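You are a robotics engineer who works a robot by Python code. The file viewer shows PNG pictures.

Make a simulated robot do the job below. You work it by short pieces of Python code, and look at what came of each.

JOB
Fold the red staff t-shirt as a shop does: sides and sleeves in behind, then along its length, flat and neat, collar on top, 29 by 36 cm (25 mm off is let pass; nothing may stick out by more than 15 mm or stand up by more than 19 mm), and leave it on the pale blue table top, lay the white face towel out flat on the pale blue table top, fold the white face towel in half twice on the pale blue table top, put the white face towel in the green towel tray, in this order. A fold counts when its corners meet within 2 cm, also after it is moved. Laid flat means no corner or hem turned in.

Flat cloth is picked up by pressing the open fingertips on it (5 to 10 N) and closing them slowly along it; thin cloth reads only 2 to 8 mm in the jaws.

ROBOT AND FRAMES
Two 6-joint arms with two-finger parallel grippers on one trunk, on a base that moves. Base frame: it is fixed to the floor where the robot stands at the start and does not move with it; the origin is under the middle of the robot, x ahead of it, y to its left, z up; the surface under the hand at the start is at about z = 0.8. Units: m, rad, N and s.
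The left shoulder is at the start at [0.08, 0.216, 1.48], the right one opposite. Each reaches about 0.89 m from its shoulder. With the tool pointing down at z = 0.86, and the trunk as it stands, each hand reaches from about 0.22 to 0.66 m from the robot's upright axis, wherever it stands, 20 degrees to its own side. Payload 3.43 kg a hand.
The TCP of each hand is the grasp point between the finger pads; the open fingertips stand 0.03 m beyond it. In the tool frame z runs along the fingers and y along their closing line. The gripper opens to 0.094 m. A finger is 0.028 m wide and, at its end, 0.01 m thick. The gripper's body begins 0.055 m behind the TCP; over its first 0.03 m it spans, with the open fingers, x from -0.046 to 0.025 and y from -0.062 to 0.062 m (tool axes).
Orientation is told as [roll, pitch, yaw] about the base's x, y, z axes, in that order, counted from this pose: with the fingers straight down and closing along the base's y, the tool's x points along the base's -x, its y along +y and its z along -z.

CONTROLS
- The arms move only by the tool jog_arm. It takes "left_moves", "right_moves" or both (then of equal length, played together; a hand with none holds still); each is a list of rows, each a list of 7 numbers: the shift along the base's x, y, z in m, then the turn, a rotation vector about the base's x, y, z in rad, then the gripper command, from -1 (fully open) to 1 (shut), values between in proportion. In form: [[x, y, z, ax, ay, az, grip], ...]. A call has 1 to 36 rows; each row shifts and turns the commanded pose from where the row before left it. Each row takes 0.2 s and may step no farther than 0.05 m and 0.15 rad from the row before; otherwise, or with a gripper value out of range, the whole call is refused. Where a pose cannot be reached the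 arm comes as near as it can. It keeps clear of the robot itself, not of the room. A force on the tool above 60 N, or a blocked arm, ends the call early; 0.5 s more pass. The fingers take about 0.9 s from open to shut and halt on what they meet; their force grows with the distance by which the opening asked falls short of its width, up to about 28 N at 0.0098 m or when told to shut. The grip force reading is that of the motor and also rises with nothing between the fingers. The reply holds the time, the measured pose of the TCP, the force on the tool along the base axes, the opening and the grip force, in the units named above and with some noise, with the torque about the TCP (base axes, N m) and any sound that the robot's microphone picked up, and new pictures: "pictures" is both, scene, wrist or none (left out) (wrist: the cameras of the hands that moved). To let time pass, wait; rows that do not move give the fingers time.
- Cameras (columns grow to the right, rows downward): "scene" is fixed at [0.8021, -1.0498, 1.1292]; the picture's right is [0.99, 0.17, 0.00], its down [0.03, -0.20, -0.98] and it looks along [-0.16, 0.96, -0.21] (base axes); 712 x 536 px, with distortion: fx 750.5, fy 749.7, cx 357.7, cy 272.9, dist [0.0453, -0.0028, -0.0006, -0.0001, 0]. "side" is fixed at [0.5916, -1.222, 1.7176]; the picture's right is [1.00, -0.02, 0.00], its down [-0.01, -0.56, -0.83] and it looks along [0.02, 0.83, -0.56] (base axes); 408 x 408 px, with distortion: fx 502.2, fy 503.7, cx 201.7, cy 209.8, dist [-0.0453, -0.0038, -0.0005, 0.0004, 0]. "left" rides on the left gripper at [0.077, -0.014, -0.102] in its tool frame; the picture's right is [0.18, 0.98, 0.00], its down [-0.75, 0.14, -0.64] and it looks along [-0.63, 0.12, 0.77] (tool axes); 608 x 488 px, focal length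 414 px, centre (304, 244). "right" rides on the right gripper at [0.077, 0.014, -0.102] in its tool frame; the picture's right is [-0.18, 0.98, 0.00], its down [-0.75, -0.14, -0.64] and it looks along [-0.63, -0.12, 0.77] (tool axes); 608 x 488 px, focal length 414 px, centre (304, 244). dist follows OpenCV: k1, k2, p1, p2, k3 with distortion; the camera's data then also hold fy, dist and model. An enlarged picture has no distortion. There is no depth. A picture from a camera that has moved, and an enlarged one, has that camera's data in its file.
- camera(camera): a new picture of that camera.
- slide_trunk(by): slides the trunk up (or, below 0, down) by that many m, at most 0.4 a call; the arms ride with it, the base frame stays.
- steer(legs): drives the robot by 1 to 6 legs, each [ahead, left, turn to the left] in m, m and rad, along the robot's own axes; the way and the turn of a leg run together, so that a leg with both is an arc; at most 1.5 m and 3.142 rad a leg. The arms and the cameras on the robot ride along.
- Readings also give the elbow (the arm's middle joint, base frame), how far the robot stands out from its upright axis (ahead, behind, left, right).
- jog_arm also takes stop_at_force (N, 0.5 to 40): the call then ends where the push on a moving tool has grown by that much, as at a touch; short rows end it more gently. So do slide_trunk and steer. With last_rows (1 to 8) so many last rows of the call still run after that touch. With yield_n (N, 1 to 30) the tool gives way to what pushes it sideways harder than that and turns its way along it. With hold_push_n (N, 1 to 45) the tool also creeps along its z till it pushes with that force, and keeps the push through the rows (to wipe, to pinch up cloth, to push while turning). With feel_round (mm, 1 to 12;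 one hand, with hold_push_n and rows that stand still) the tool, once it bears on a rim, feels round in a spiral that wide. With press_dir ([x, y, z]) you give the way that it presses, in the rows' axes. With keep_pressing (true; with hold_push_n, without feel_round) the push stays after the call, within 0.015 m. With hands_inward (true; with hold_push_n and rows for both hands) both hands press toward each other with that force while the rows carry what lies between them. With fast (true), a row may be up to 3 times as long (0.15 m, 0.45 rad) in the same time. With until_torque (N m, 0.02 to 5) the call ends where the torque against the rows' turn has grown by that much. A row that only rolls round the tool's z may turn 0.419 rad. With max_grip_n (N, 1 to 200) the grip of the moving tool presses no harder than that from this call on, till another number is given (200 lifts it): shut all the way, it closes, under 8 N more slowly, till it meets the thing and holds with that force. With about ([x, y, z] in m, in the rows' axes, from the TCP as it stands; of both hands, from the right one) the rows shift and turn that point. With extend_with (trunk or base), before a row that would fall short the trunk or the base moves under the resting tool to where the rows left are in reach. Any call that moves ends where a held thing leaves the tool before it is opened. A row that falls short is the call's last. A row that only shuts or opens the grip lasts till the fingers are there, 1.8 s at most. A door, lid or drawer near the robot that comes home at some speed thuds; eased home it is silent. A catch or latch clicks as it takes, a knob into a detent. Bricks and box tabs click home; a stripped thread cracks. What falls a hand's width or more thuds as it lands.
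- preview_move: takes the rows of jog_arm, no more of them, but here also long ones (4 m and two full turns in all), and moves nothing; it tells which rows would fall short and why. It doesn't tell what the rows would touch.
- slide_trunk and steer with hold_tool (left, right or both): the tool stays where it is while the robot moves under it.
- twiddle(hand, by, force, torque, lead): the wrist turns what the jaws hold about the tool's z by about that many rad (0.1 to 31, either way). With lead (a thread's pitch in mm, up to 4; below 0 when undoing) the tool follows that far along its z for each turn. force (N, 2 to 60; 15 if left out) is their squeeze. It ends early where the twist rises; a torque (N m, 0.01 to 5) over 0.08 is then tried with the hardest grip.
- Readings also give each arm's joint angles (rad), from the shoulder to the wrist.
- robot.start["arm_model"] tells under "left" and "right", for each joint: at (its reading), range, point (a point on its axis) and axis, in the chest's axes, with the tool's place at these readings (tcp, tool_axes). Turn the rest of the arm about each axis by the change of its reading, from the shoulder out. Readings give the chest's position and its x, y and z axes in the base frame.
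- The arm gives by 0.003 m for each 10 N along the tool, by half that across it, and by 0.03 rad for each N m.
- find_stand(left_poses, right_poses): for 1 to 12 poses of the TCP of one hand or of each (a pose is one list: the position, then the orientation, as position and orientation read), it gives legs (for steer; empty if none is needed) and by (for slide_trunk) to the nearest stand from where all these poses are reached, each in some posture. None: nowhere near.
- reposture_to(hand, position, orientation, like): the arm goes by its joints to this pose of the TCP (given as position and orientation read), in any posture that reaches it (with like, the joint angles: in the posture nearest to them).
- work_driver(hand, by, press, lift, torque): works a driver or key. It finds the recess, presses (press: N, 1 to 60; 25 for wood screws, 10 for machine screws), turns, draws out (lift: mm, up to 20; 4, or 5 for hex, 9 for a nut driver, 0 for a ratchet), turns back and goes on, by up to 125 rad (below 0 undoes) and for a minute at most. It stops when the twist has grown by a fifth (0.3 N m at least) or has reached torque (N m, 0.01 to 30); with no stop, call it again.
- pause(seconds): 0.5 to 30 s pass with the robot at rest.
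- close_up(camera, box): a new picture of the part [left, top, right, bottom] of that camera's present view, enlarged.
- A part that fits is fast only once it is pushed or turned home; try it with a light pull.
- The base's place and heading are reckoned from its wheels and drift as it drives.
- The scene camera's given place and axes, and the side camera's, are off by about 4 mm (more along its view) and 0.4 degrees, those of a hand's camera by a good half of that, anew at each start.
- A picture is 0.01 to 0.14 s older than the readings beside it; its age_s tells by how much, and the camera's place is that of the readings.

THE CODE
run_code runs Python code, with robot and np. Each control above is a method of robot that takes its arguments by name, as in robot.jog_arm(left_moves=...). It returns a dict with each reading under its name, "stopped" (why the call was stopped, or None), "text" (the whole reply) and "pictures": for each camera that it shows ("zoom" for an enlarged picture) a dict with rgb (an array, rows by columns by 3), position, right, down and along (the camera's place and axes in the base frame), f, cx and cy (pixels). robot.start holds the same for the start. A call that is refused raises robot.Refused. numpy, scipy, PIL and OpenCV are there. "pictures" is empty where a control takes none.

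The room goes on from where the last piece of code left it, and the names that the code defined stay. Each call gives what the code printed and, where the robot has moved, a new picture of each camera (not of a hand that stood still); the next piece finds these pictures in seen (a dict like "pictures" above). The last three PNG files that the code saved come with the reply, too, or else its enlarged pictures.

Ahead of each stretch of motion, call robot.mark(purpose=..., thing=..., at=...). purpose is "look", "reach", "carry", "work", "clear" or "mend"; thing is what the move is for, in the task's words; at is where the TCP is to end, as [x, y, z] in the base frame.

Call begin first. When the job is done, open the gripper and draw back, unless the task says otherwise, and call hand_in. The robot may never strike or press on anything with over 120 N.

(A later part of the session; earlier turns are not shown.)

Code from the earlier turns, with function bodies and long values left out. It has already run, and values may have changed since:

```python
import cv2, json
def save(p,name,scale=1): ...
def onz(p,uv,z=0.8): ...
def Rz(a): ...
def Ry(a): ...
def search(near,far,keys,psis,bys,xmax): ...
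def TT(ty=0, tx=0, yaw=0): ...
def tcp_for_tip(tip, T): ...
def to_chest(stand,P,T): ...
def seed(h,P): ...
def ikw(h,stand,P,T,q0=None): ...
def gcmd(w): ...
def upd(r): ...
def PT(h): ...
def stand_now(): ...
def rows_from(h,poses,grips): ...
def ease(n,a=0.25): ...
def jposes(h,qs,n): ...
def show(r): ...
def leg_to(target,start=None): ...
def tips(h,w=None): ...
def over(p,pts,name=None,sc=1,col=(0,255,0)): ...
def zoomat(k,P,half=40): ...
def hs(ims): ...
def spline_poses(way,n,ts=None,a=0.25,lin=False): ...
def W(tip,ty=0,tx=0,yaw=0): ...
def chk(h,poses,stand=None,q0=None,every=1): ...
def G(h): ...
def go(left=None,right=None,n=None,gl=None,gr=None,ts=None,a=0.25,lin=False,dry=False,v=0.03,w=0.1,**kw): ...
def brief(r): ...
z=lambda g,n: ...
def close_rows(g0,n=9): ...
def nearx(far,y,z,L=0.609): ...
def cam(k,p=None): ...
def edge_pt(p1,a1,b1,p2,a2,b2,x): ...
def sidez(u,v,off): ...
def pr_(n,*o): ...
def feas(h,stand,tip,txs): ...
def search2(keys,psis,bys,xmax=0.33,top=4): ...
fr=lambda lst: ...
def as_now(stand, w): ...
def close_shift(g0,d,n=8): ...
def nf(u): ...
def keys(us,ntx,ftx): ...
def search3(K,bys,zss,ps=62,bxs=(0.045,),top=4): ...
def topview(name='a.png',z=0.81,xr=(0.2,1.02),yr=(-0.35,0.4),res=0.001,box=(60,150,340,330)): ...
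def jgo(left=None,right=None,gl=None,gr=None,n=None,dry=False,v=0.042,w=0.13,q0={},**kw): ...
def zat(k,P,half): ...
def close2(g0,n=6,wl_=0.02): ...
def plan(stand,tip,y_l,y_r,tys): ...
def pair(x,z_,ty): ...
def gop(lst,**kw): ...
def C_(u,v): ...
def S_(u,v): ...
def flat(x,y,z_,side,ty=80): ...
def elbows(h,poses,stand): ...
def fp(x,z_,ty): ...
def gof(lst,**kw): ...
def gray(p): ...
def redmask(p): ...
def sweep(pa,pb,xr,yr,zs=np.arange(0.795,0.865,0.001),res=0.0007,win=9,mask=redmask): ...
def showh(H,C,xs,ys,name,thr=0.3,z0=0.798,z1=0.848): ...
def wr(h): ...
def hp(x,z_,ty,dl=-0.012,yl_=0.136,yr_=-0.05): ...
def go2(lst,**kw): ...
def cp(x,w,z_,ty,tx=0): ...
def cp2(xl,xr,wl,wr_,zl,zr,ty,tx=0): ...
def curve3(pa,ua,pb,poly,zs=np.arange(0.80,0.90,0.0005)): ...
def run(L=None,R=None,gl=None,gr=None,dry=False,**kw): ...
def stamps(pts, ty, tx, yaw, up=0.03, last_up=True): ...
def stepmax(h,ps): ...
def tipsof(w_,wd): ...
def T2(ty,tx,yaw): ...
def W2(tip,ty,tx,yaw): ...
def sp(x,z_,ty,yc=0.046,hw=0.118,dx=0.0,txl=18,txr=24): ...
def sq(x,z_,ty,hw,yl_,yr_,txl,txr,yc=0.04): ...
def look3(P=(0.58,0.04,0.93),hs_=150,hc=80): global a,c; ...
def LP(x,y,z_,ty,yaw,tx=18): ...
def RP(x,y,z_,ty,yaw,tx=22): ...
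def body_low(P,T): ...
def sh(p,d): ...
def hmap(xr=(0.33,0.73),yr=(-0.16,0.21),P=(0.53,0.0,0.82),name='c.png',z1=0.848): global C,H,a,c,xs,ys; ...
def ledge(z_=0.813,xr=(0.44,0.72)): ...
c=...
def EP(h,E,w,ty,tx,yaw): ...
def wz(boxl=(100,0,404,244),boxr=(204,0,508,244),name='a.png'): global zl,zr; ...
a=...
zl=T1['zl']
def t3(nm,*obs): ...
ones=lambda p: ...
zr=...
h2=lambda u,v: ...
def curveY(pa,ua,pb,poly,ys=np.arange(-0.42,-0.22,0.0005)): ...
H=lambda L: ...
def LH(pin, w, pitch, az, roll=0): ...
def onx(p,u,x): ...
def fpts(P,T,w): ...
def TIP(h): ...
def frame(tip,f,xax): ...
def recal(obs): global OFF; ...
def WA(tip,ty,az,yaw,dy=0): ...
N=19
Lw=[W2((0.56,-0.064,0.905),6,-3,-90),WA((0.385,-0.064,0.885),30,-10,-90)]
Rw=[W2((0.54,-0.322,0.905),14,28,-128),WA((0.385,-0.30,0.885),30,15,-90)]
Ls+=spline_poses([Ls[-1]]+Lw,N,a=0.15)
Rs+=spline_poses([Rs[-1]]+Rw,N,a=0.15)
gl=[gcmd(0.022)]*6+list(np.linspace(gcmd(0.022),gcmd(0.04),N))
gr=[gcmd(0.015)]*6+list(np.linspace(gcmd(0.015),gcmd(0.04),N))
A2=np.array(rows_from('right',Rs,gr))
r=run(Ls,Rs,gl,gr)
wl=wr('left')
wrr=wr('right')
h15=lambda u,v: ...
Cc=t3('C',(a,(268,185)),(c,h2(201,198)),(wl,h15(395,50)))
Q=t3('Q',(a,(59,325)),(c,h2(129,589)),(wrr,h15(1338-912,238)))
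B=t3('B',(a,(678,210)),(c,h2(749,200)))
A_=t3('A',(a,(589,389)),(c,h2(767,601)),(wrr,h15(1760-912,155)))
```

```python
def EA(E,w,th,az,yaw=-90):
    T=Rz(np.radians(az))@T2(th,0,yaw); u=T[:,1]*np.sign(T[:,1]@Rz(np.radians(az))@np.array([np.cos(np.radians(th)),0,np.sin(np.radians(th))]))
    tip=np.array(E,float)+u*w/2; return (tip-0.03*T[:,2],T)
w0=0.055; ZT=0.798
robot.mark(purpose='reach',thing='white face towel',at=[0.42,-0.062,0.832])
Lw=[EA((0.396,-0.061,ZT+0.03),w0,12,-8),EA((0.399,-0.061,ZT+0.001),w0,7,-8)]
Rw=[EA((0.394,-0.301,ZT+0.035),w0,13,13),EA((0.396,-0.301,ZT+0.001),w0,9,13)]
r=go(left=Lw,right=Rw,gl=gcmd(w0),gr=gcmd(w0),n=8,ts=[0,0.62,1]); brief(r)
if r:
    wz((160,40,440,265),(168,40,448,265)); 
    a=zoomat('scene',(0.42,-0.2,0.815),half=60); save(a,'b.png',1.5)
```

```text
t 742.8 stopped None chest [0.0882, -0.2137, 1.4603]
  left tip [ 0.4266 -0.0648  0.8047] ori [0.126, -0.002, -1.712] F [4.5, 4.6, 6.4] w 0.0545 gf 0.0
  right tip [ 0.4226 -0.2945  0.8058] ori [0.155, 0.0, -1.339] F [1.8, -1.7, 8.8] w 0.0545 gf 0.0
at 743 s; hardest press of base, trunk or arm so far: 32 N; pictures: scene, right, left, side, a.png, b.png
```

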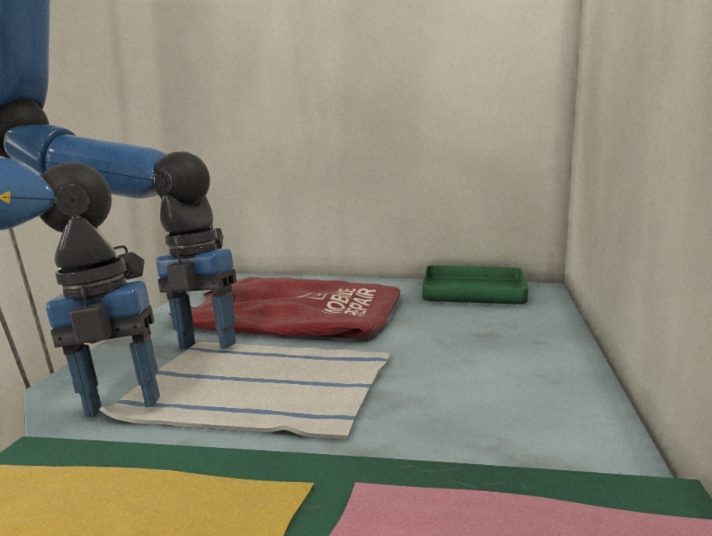

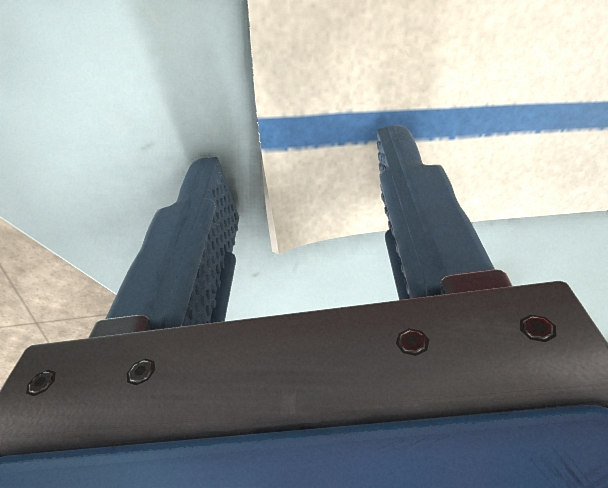

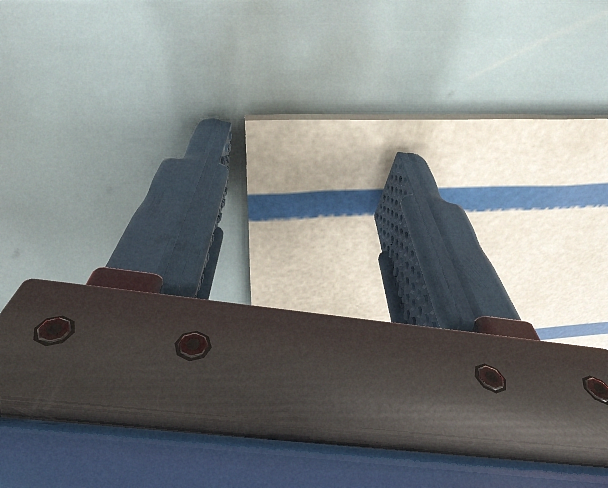

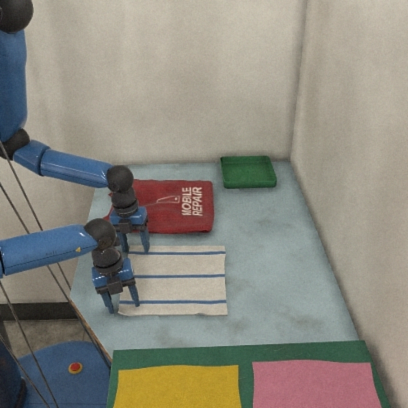

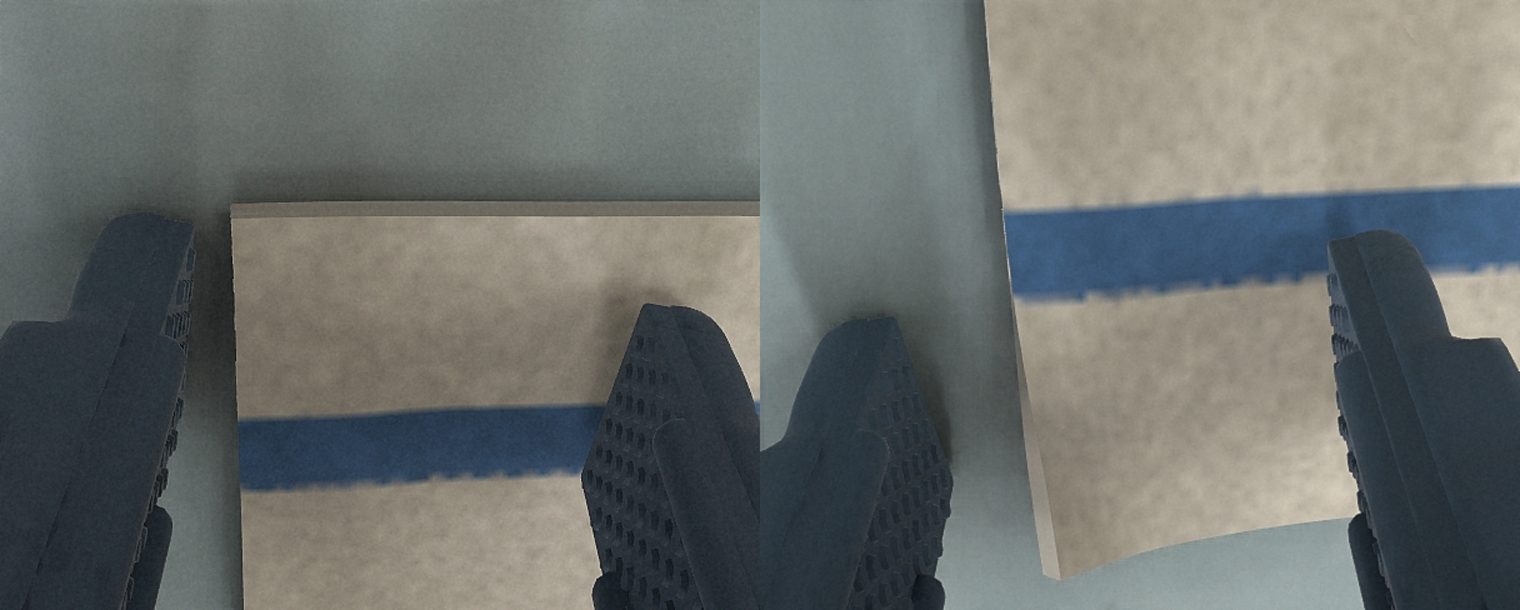

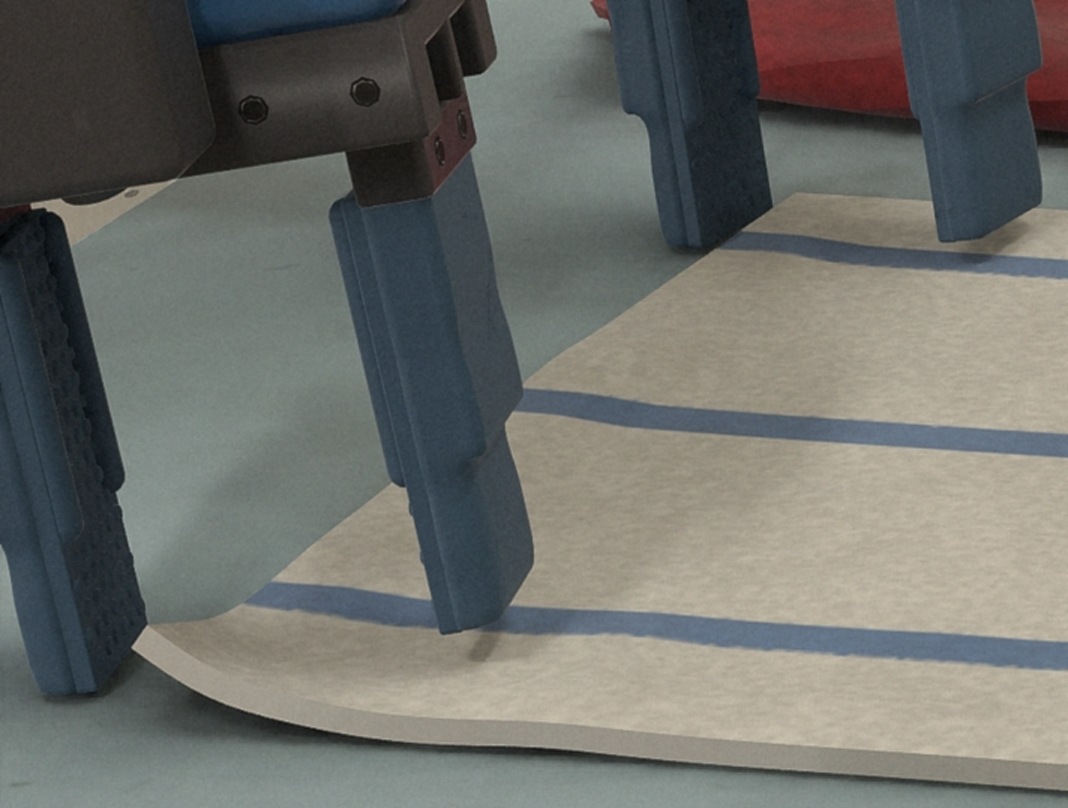

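```python
k=lambda u,v:((u+0.5)/1.25-0.5,(v+0.5)/1.25-0.5)
print('L pad corner',onz(zl,k(194,221),0.8012).round(4),'C',onz(zl,k(231,211),0.8025).round(4),'edge',onz(zl,k(238,450),0.8035).round(4),onz(zl,k(244,605),0.8035).round(4))
print('R pad corner',onz(zr,k(895-760,317),0.8015).round(4),onz(zr,k(952-760,478),0.8015).round(4),'edge',onz(zr,k(1008-760,255),0.803).round(4),onz(zr,k(1020-760,380),0.805).round(4),onz(zr,k(1042-760,572),0.814).round(4))
print(np.round(tips('left'),4)); print(np.round(tips('right'),4))
```

```text
L pad corner [ 0.4024 -0.0459  0.8012] C [ 0.407  -0.0441  0.8025] edge [ 0.4063 -0.0792  0.8035] [ 0.4059 -0.1095  0.8035]
R pad corner [ 0.3921 -0.2881  0.8015] [ 0.3981 -0.3138  0.8015] edge [ 0.4069 -0.2792  0.803 ] [ 0.408  -0.2961  0.805 ] [ 0.41   -0.3223  0.814 ]
[[ 0.398  -0.0744  0.8013]
 [ 0.4018 -0.0476  0.8013]
 [ 0.3881 -0.073   0.8001]
 [ 0.3919 -0.0462  0.8   ]
 [ 0.4515 -0.082   0.8082]
 [ 0.4553 -0.0552  0.8081]
 [ 0.4613 -0.0833  0.8094]
 [ 0.4651 -0.0566  0.8094]]
[[ 0.3995 -0.3139  0.8016]
 [ 0.3933 -0.2876  0.8016]
 [ 0.3899 -0.3161  0.8   ]
 [ 0.3837 -0.2899  0.8   ]
 [ 0.4519 -0.3015  0.81  ]
 [ 0.4457 -0.2752  0.81  ]
 [ 0.4615 -0.2992  0.8115]
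 [ 0.4553 -0.2729  0.8115]]
at 743 s; hardest press of base, trunk or arm so far: 32 N; pictures: none, as the robot has not moved
```

```python
Ls=[EA((x,-0.061,z_),w0,t,-8) for x,z_,t in [(0.4035,0.8010,7),(0.4060,0.8011,7),(0.4075,0.8050,12),(0.4095,0.8100,20),(0.4125,0.8150,28),(0.4155,0.8190,35.5)]]
Rs=[EA((x,-0.301,z_),w0,t,13) for x,z_,t in [(0.402,0.8020,12),(0.408,0.8032,17),(0.4115,0.806,23),(0.4145,0.810,29),(0.4175,0.814,35),(0.4205,0.817,40)]]
r=run(Ls,Rs); brief(r)
if r:
    wz((160,40,440,265),(168,40,448,265)); 
    a=zoomat('scene',(0.42,-0.2,0.815),half=60); save(a,'b.png',1.5)
    print([ (p[0]+0.03*p[1][:,2]).round(4) for p in (Ls[-1],Rs[-1])])
```

```text
t 744.6 stopped None chest [0.089, -0.2135, 1.46]
  left tip [ 0.4369 -0.0641  0.8328] ori [0.623, 0.004, -1.711] F [0.7, -0.4, 0.6] w 0.0551 gf 0.1
  right tip [ 0.4401 -0.2961  0.8326] ori [0.703, -0.002, -1.349] F [0.9, 1.0, -3.1] w 0.0548 gf 0.0
[array([ 0.4377, -0.0641,  0.835 ]), array([ 0.441 , -0.2963,  0.8347])]
at 745 s; hardest press of base, trunk or arm so far: 32 N; pictures: scene, right, left, side, a.png, b.png
```

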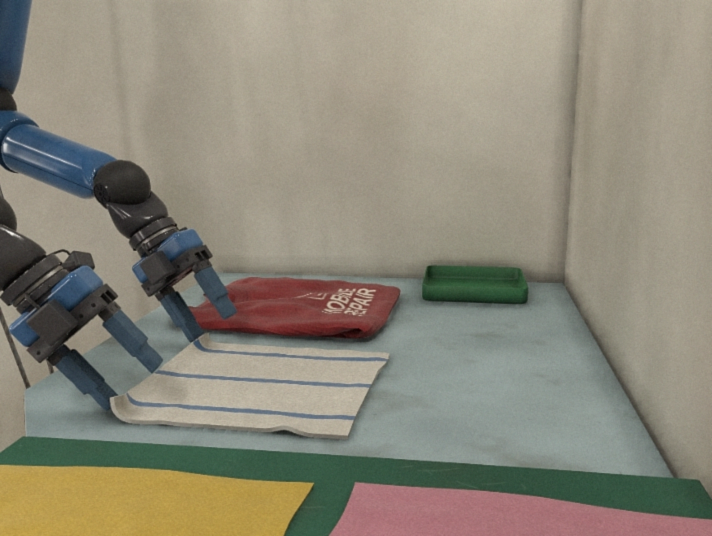

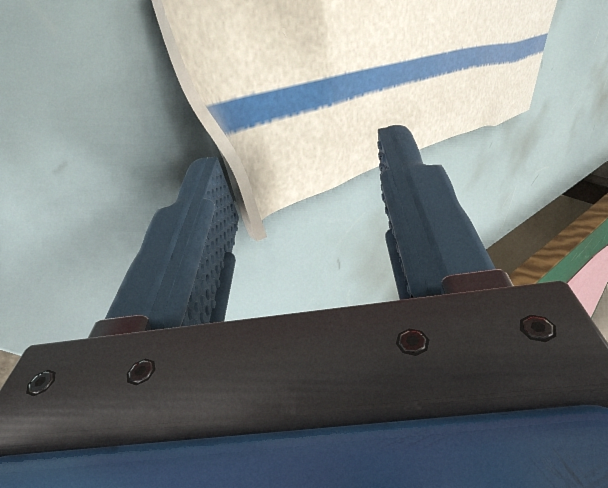

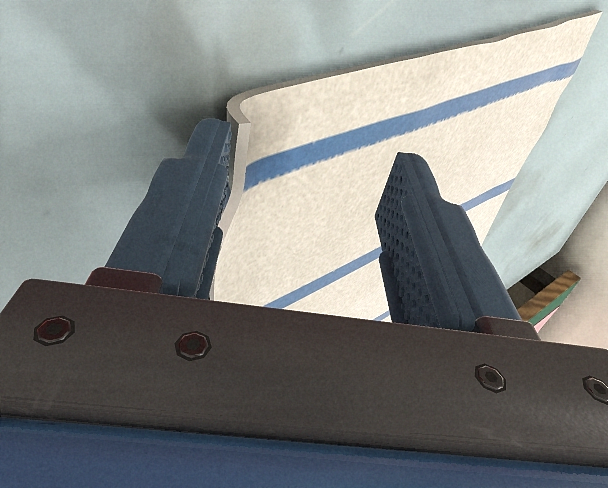

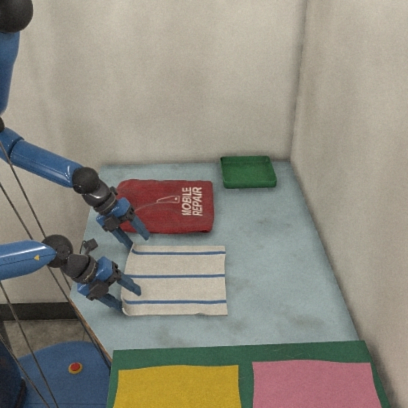

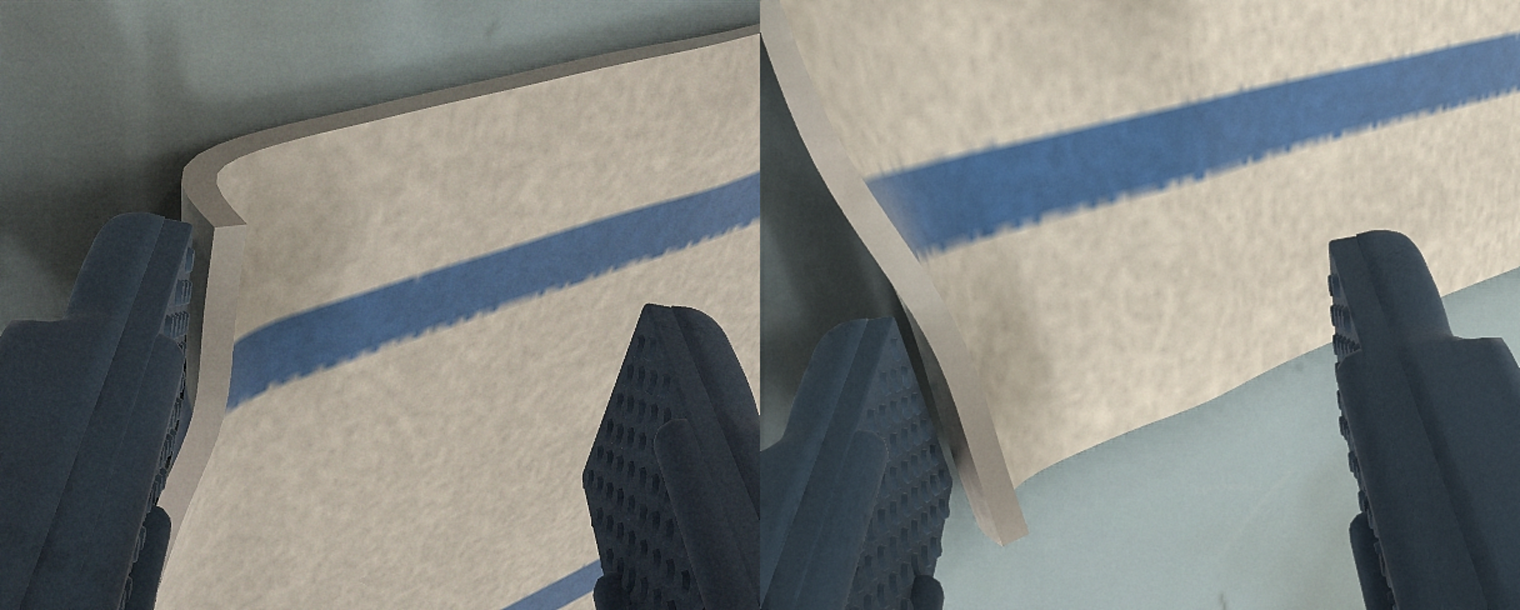

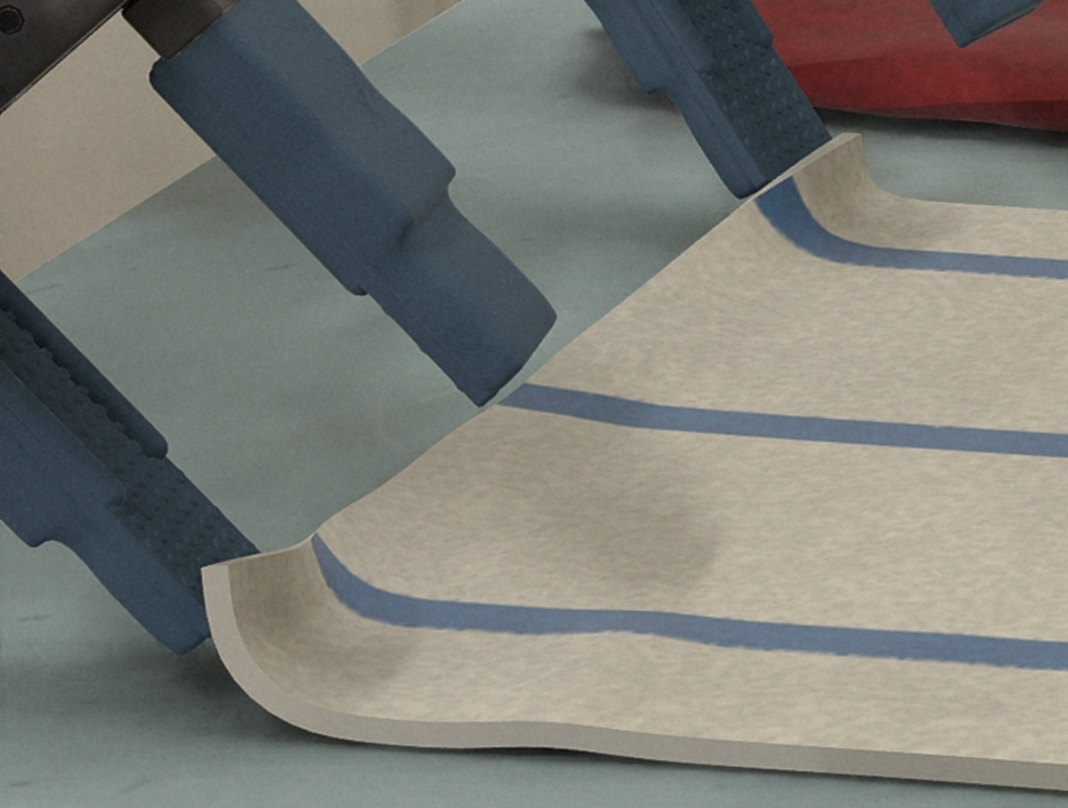

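```python
t3('C',(a,h15(855,134)),(zl,k(230,227))); t3('Q',(a,h15(215,567)),(zr,k(1016-760,540)))
ws=[w0,w0,0.040,0.026,0.013,0.004,0.003,0.003]
wl_=[w0,w0,w0-0.004,0.040,0.026,0.013,0.005,0.003]   # the fingers follow about one row late
Ls=[EA((0.4148,-0.061,0.8120),w0,33,-8),EA((0.4152,-0.061,0.8085),w0,31,-8)]+[EA((0.4152,-0.061,0.8085),w_,31,-8) for w_ in wl_[2:]]
Rs=[EA((0.4200,-0.302,0.8110),w0,36,13),EA((0.4205,-0.302,0.8080),w0,33,13)]+[EA((0.4205,-0.302,0.8080),w_,33,13) for w_ in wl_[2:]]
gs=[gcmd(w_) for w_ in ws[:5]]+[1.0]*3
r=run(Ls,Rs,gs,gs,max_grip_n=12); brief(r)
if r:
    wz((160,40,440,265),(168,40,448,265)); 
    a=zoomat('scene',(0.42,-0.2,0.815),half=60); save(a,'b.png',1.5)
```

```text
C [ 0.4218 -0.0453  0.8206] [4.3 8.8]
Q [ 0.4206 -0.3176  0.8303] [5.8 7.5]
t 747.1 stopped None chest [0.0883, -0.2136, 1.4598]
  left tip [ 0.4159 -0.0612  0.8088] ori [0.538, -0.004, -1.709] F [2.7, -0.5, 1.1] w 0.013 gf 0.1
  right tip [ 0.4215 -0.3018  0.8086] ori [0.576, 0.0, -1.344] F [3.0, -0.9, 0.6] w 0.0111 gf 0.0
at 747 s; hardest press of base, trunk or arm so far: 32 N; pictures: scene, right, left, side, a.png, b.png
```

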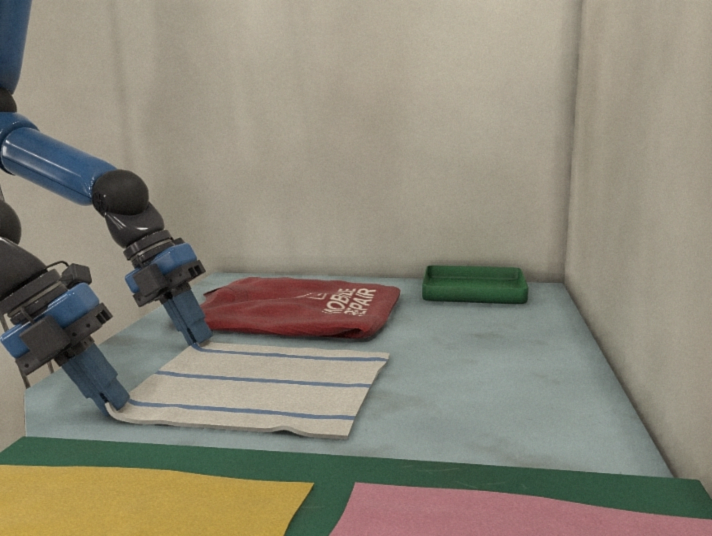

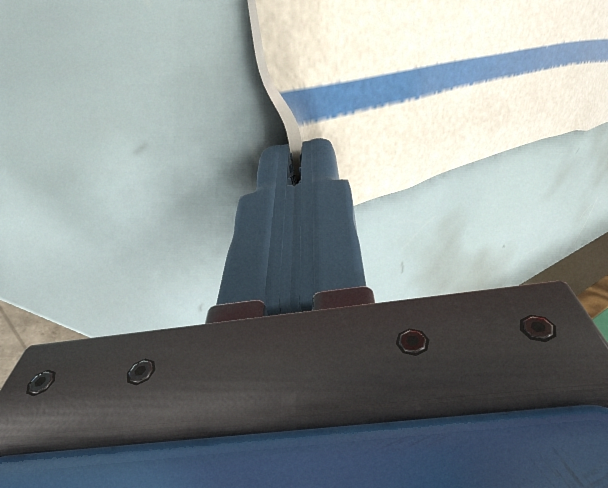

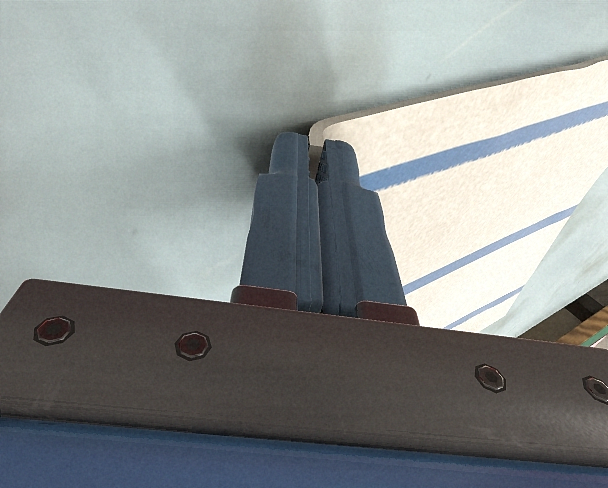

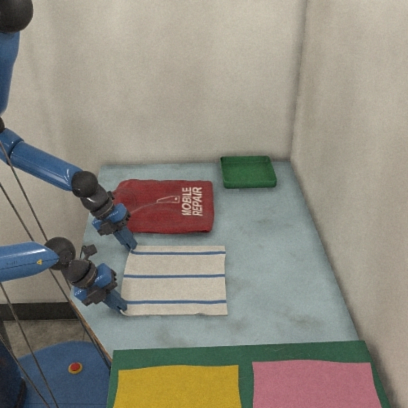

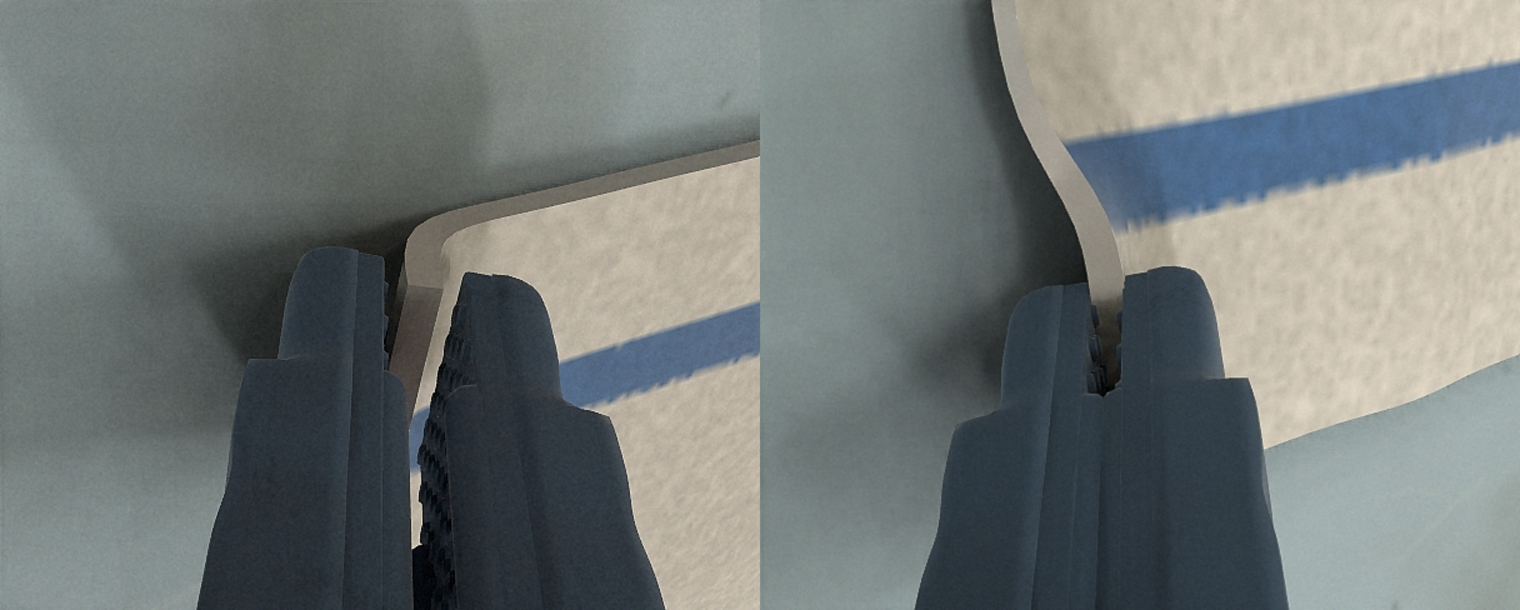

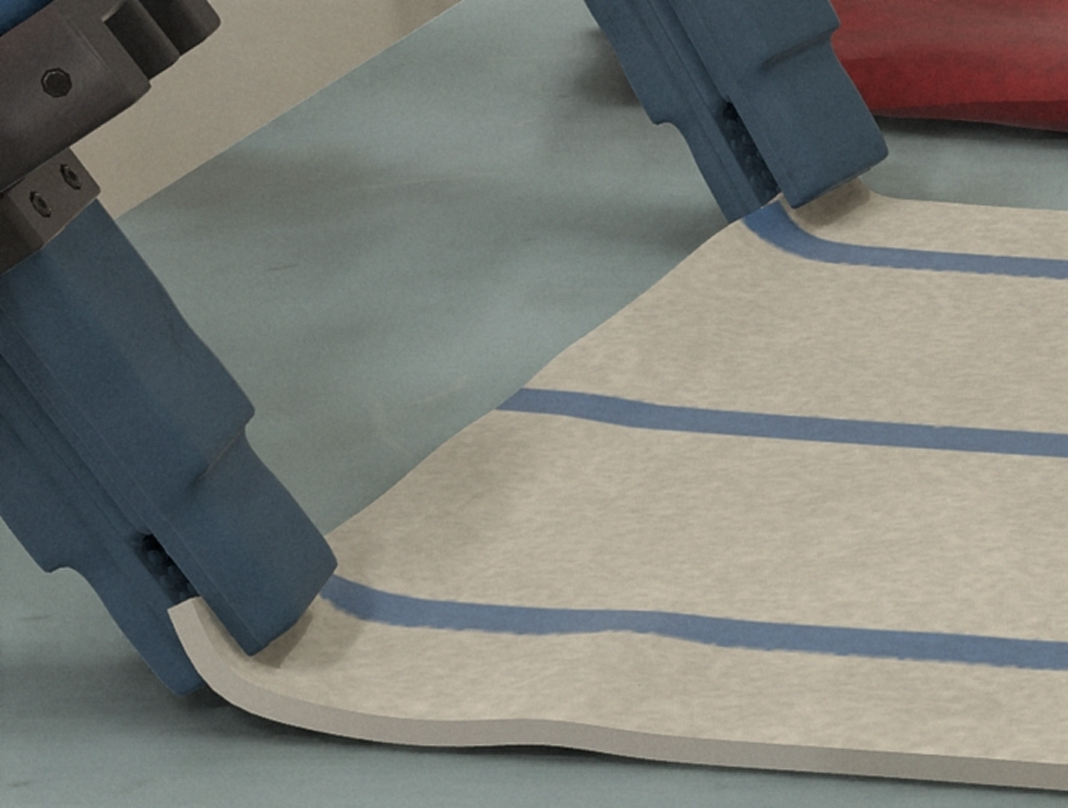

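```python
r=upd(robot.pause(seconds=0.5)); brief(r)
wz((230,80,400,216),(215,80,385,216)); 
a=zoomat('scene',(0.42,-0.2,0.815),half=60); over(a,tips('left')+tips('right'),'b.png',1.5)
```

```text
t 748.0 stopped None chest [0.0888, -0.2135, 1.46]
  left tip [ 0.4169 -0.0609  0.8091] ori [0.538, -0.004, -1.709] F [1.3, -0.3, 0.3] w 0.0027 gf 27.9
  right tip [ 0.4226 -0.3016  0.8092] ori [0.576, 0.0, -1.344] F [2.2, -1.2, -1.4] w 0.0027 gf 16.0
at 748 s; hardest press of base, trunk or arm so far: 32 N; pictures: scene, side, a.png, b.png
```

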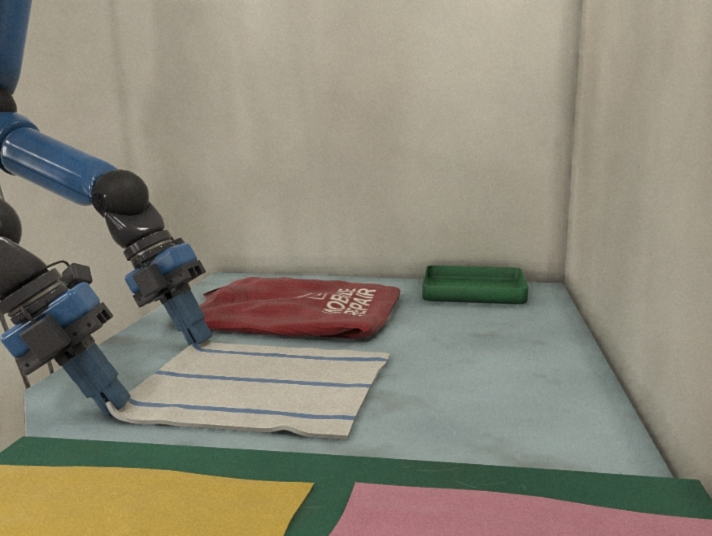

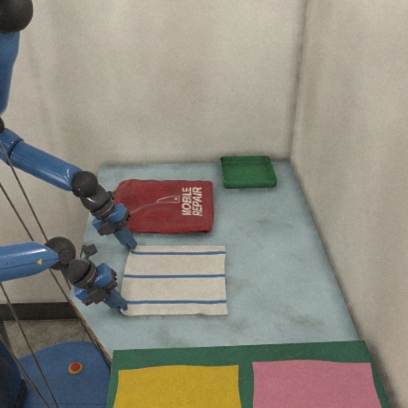

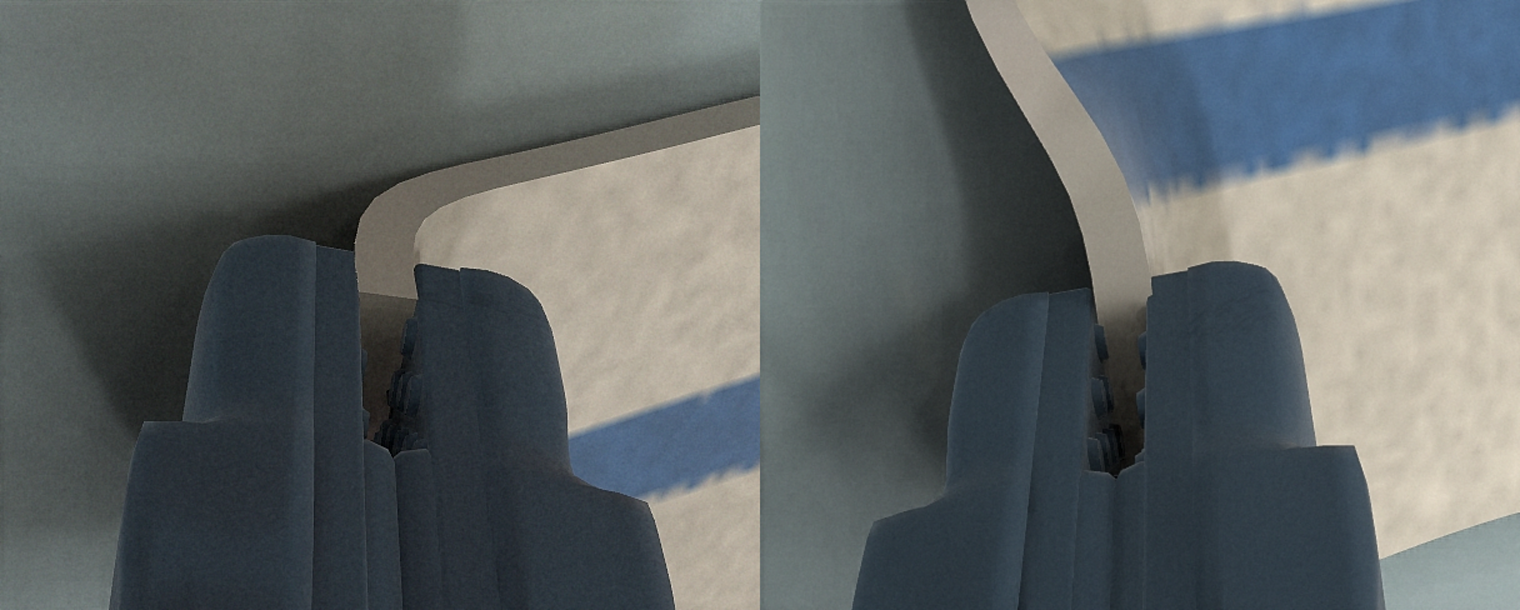

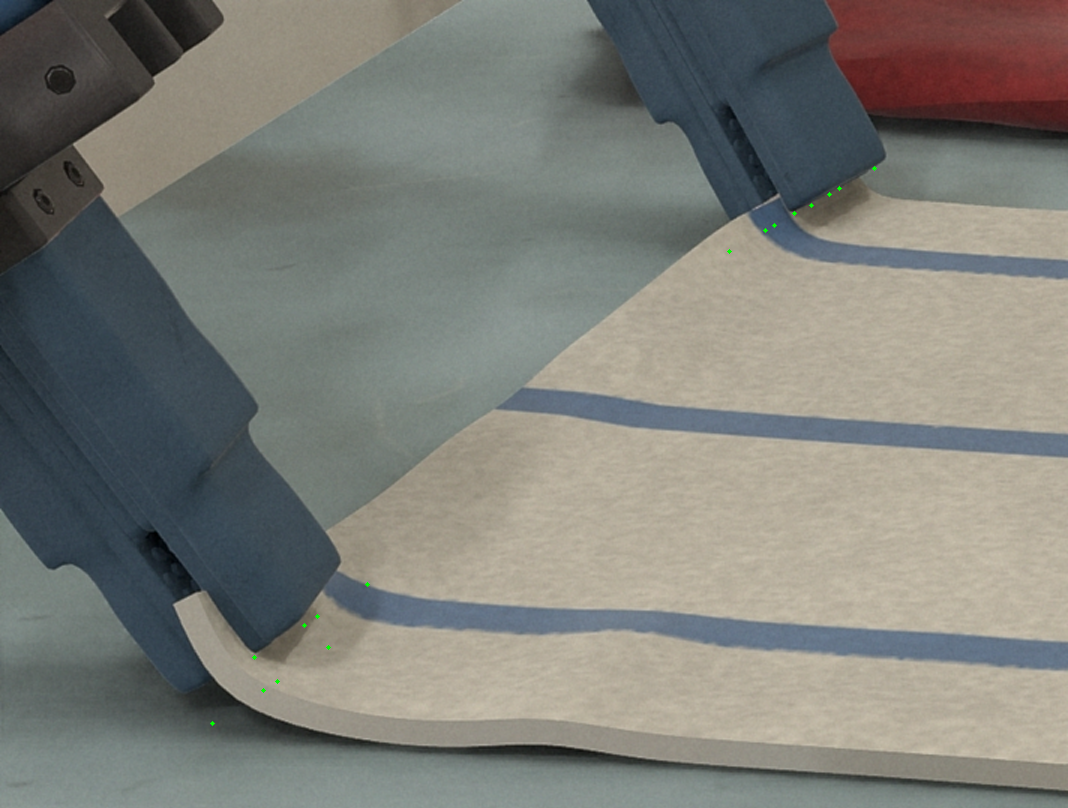

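```python
import time
def simfold(path,c_=0.022,k0=20.,mu=0.25,L=0.272,N=28,x_far=0.68,thick=0.005,mu2=1.0,dt=2.5e-4,state=None,rec=None,damp=6.):
    # path: rows (t,x,z,theta) of the fingertips; node 0 is at the fingertips
    h=L/N; g=9.81; EI=g*c_**3; zt=0.8025
    if state is None:
        X=np.stack([x_far-L+h*np.arange(N+1),np.full(N+1,zt)],1); V=np.zeros_like(X); Mf=np.zeros(N); kp=np.zeros(N)
    else: X,V,Mf,kp=[s.copy() for s in state]
    ks_=0.35*h/dt**2; kc=0.1/dt**2; path=np.array(path,float); out=[]
    I,J=np.meshgrid(np.arange(N+1),np.arange(N),indexing='ij'); far=(J-I)>3
    ts=np.arange(path[0,0],path[-1,0],dt); px,pz,pt=[np.interp(ts,path[:,0],path[:,k]) for k in (1,2,3)]
    for it,t in enumerate(ts):
        X[0]=px[it],pz[it]; V[0]=0
        D=np.diff(X,axis=0); l=np.hypot(D[:,0],D[:,1]); U=D/l[:,None]; Nn=np.stack([-U[:,1],U[:,0]],1)
        ang=np.unwrap(np.r_[np.radians(pt[it]-90),np.arctan2(U[:,1],U[:,0])]); kap=np.diff(ang)/h
        dk=kap-kp; kp=kap; Mf=np.clip(Mf+3*EI*dk,-EI*k0,EI*k0); M=EI*kap+Mf+EI*dk/dt*0.002
        dv=np.diff(V,axis=0); Tn=ks_*(l-h)+ks_*dt*0.3*(dv*U).sum(1)
        Qs=(np.r_[M[1:],0]-M)/l
        Fs=Tn[:,None]*U-Qs[:,None]*Nn
        F=np.zeros_like(X); F[:-1]+=Fs; F[1:]-=Fs
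        A=F/h; A[:,1]-=g; A-=damp*V
        # self contact: early nodes on later segments
        R_=X[:,None]-X[None,:-1]; s=(R_*U[None]).sum(2); d=(R_*Nn[None]).sum(2)
        m=far&(s>=0)&(s<l[None])&(d<thick)&(d>-0.003)
        for i,j in zip(*np.nonzero(m)):
            w_=s[i,j]/l[j]; vr=V[i]-(1-w_)*V[j]-w_*V[j+1]; fn=max(0,0.02*kc*(thick-d[i,j])-0.1/dt*(vr@Nn[j]))
            ft=np.clip(-0.4*(vr@U[j])/dt,-mu2*fn,mu2*fn); f=fn*Nn[j]+ft*U[j]; A[i]+=f; A[j]-=(1-w_)*f; A[j+1]-=w_*f
        V=V+A*dt
        pen=(X[:,1]+V[:,1]*dt)<zt; jn=np.where(pen,(zt-X[:,1])/dt-V[:,1],0); V[:,1]+=jn
        V[:,0]-=np.clip(V[:,0],-mu*jn,mu*jn); X=X+V*dt
        if rec and it%int(rec/dt)==0: out.append(X.copy())
    out.append(X.copy()); return out,(X,V,Mf,kp)
def drawf(outs,name,sc=2500,x0=0.38,x1=0.72):
    ims=[]
    for out in outs:
        im=np.full((int(0.16*sc),int((x1-x0)*sc),3),255,np.uint8)
        for x in np.arange(0.4,x1,0.05): cv2.line(im,(int((x-x0)*sc),0),(int((x-x0)*sc),999),(220,220,220),1)
        for n_,X in enumerate(out):
            cv2.polylines(im,[np.int32(np.stack([(X[:,0]-x0)*sc,(0.95-X[:,1])*sc],1))],False,(255,0,0) if n_==len(out)-1 else (0,0,200),2 if n_==len(out)-1 else 1)
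        ims.append(im)
    save(np.vstack(ims),name)
pathA=[(0,0.408,0.8025,90),(0.3,0.417,0.809,31),(0.9,0.455,0.865,20),(1.5,0.51,0.912,8),(1.9,0.555,0.918,0),(2.5,0.615,0.875,-5),(3.1,0.665,0.826,-8),(3.5,0.668,0.822,-8)]
t0=time.time(); o1,s1=simfold(pathA,rec=0.3); print(time.time()-t0,o1[-1][[0,-1]].round(4),o1[-1][:,0].min())
o2,s2=simfold(pathA,c_=0.018,k0=25,rec=0.3); print(o2[-1][[0,-1]].round(4),o2[-1][:,0].min())
drawf([o1,o2],'a.png')
```

```text
2.672147035598755 [[0.668  0.822 ]
 [0.6896 0.8025]] 0.5522395022811879
[[0.668  0.822 ]
 [0.6884 0.8025]] 0.5498394727947404
at 748 s; hardest press of base, trunk or arm so far: 32 N; pictures: a.png
```

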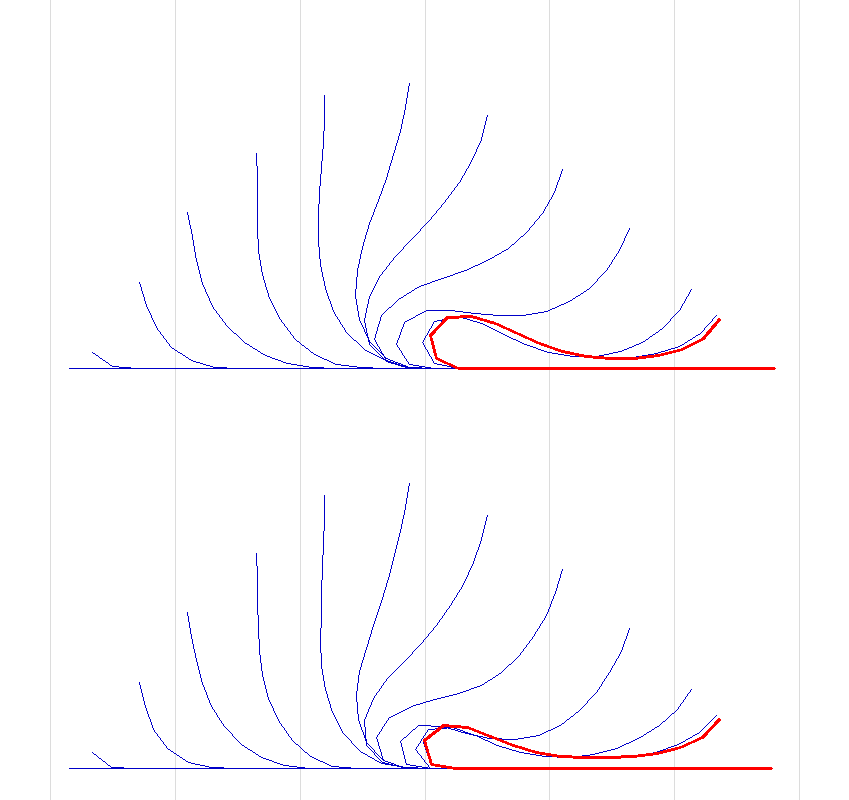

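```python
def endx(X,dep=0.006):
    top=np.arange(1,11); i=top[np.argmin(X[top,1])]; return X[i,0]+np.linalg.norm(np.diff(X[:i+1],axis=0),axis=1).sum()+dep
outs=[]
for za,zb,xe in [(0.925,0.885,0.667),(0.932,0.892,0.665),(0.938,0.897,0.662)]:
    p_=[(0,0.408,0.8025,90),(0.3,0.417,0.809,31),(0.9,0.46,0.868,20),(1.5,0.515,za-0.006,8),(1.9,0.558,za,0),(2.5,0.612,zb,-5),(3.1,xe-0.006,0.83,-8),(3.5,xe,0.82,-8)]
    for c_,k0,mu in [(0.022,20,0.25),(0.026,15,0.2),(0.02,25,0.35)]:
        o,s_=simfold(p_,c_=c_,k0=k0,mu=mu,rec=0.3); X=o[-1]; print(za,c_,mu,'far',X[-1,0].round(4),'top',endx(X).round(4),'diff',(endx(X)-X[-1,0]).round(4),'nose',X[:,0].min().round(4),'loop',X[8:,1].max().round(4))
    outs.append(o)
drawf(outs,'a.png',sc=1800)
```

```text
0.925 0.022 0.25 far 0.6901 top 0.6769 diff -0.0133 nose 0.5513 loop 0.8236
0.925 0.026 0.2 far 0.6933 top 0.6773 diff -0.016 nose 0.5546 loop 0.8271
0.925 0.02 0.35 far 0.6884 top 0.6766 diff -0.0119 nose 0.5497 loop 0.8216
0.932 0.022 0.25 far 0.6901 top 0.6749 diff -0.0153 nose 0.5502 loop 0.8237
0.932 0.026 0.2 far 0.6933 top 0.6754 diff -0.0179 nose 0.5536 loop 0.8272
0.932 0.02 0.35 far 0.6884 top 0.6745 diff -0.0139 nose 0.5486 loop 0.8217
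0.938 0.022 0.25 far 0.6902 top 0.672 diff -0.0182 nose 0.5487 loop 0.8235
0.938 0.026 0.2 far 0.6932 top 0.6724 diff -0.0208 nose 0.5521 loop 0.8269
0.938 0.02 0.35 far 0.6885 top 0.6718 diff -0.0167 nose 0.547 loop 0.8218
at 748 s; hardest press of base, trunk or arm so far: 32 N; pictures: a.png
```

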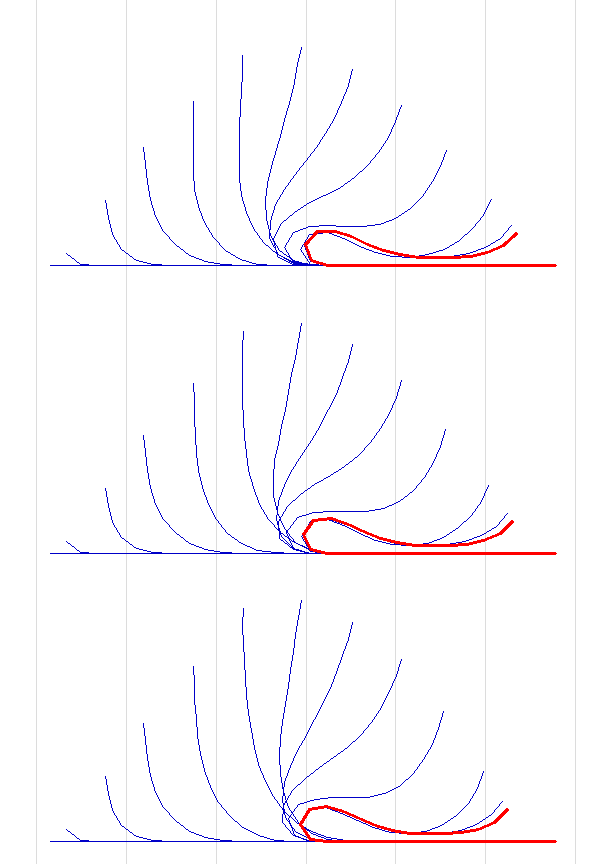

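```python
TL0,TR0=PT('left')[1],PT('right')[1]
def FP(T0,tip,d): T=Ry(np.radians(d))@T0; return (np.array(tip,float)-0.03*T[:,2],T)
way=[(0.46,0.868,10),(0.512,0.912,22),(0.556,0.920,30),(0.608,0.884,34),(0.642,0.850,36)]
Lw=[FP(TL0,(x+0.002*i/4,-0.061,z_),d) for i,(x,z_,d) in enumerate(way)]
Rw=[FP(TR0,(x+0.005-0.009*i/4,-0.3016,z_),d+2*i/4) for i,(x,z_,d) in enumerate(way)]
robot.mark(purpose='work',thing='fold the white face towel in half',at=[0.67,-0.061,0.852])
pl=spline_poses([PT('left')]+Lw,10); pr=spline_poses([PT('right')]+Rw,10); chk('left',pl); chk('right',pr)
r=go(left=Lw,right=Rw,n=14); brief(r)
if r:
    look3((0.61,-0.2,0.82),hs_=75,hc=55)
    save(np.hstack([wr('left')['rgb'],wr('right')['rgb']]),'c.png',1.5)
```

```text
left err 0.0000 J1 -0.32..-0.11 elbow 1.03..2.01 roll -0.10..0.08 wrist -1.83..-0.87 J7 -1.59..-1.36
right err 0.0000 J1 -0.59..-0.18 elbow 1.05..1.98 roll -0.24..0.14 wrist -1.79..-0.88 J7 1.58..2.06
t 751.3 stopped None chest [0.089, -0.2134, 1.46]
  left tip [ 0.6442 -0.0614  0.8486] ori [-0.08, -0.077, -1.681] F [1.2, 0.6, 1.6] w 0.0032 gf 12.1
  right tip [ 0.6379 -0.302   0.8482] ori [-0.075, 0.134, -1.388] F [1.1, 1.1, -1.4] w 0.003 gf 11.9
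at 751 s; hardest press of base, trunk or arm so far: 32 N; pictures: scene, right, left, side, a.png, b.png, c.png
```

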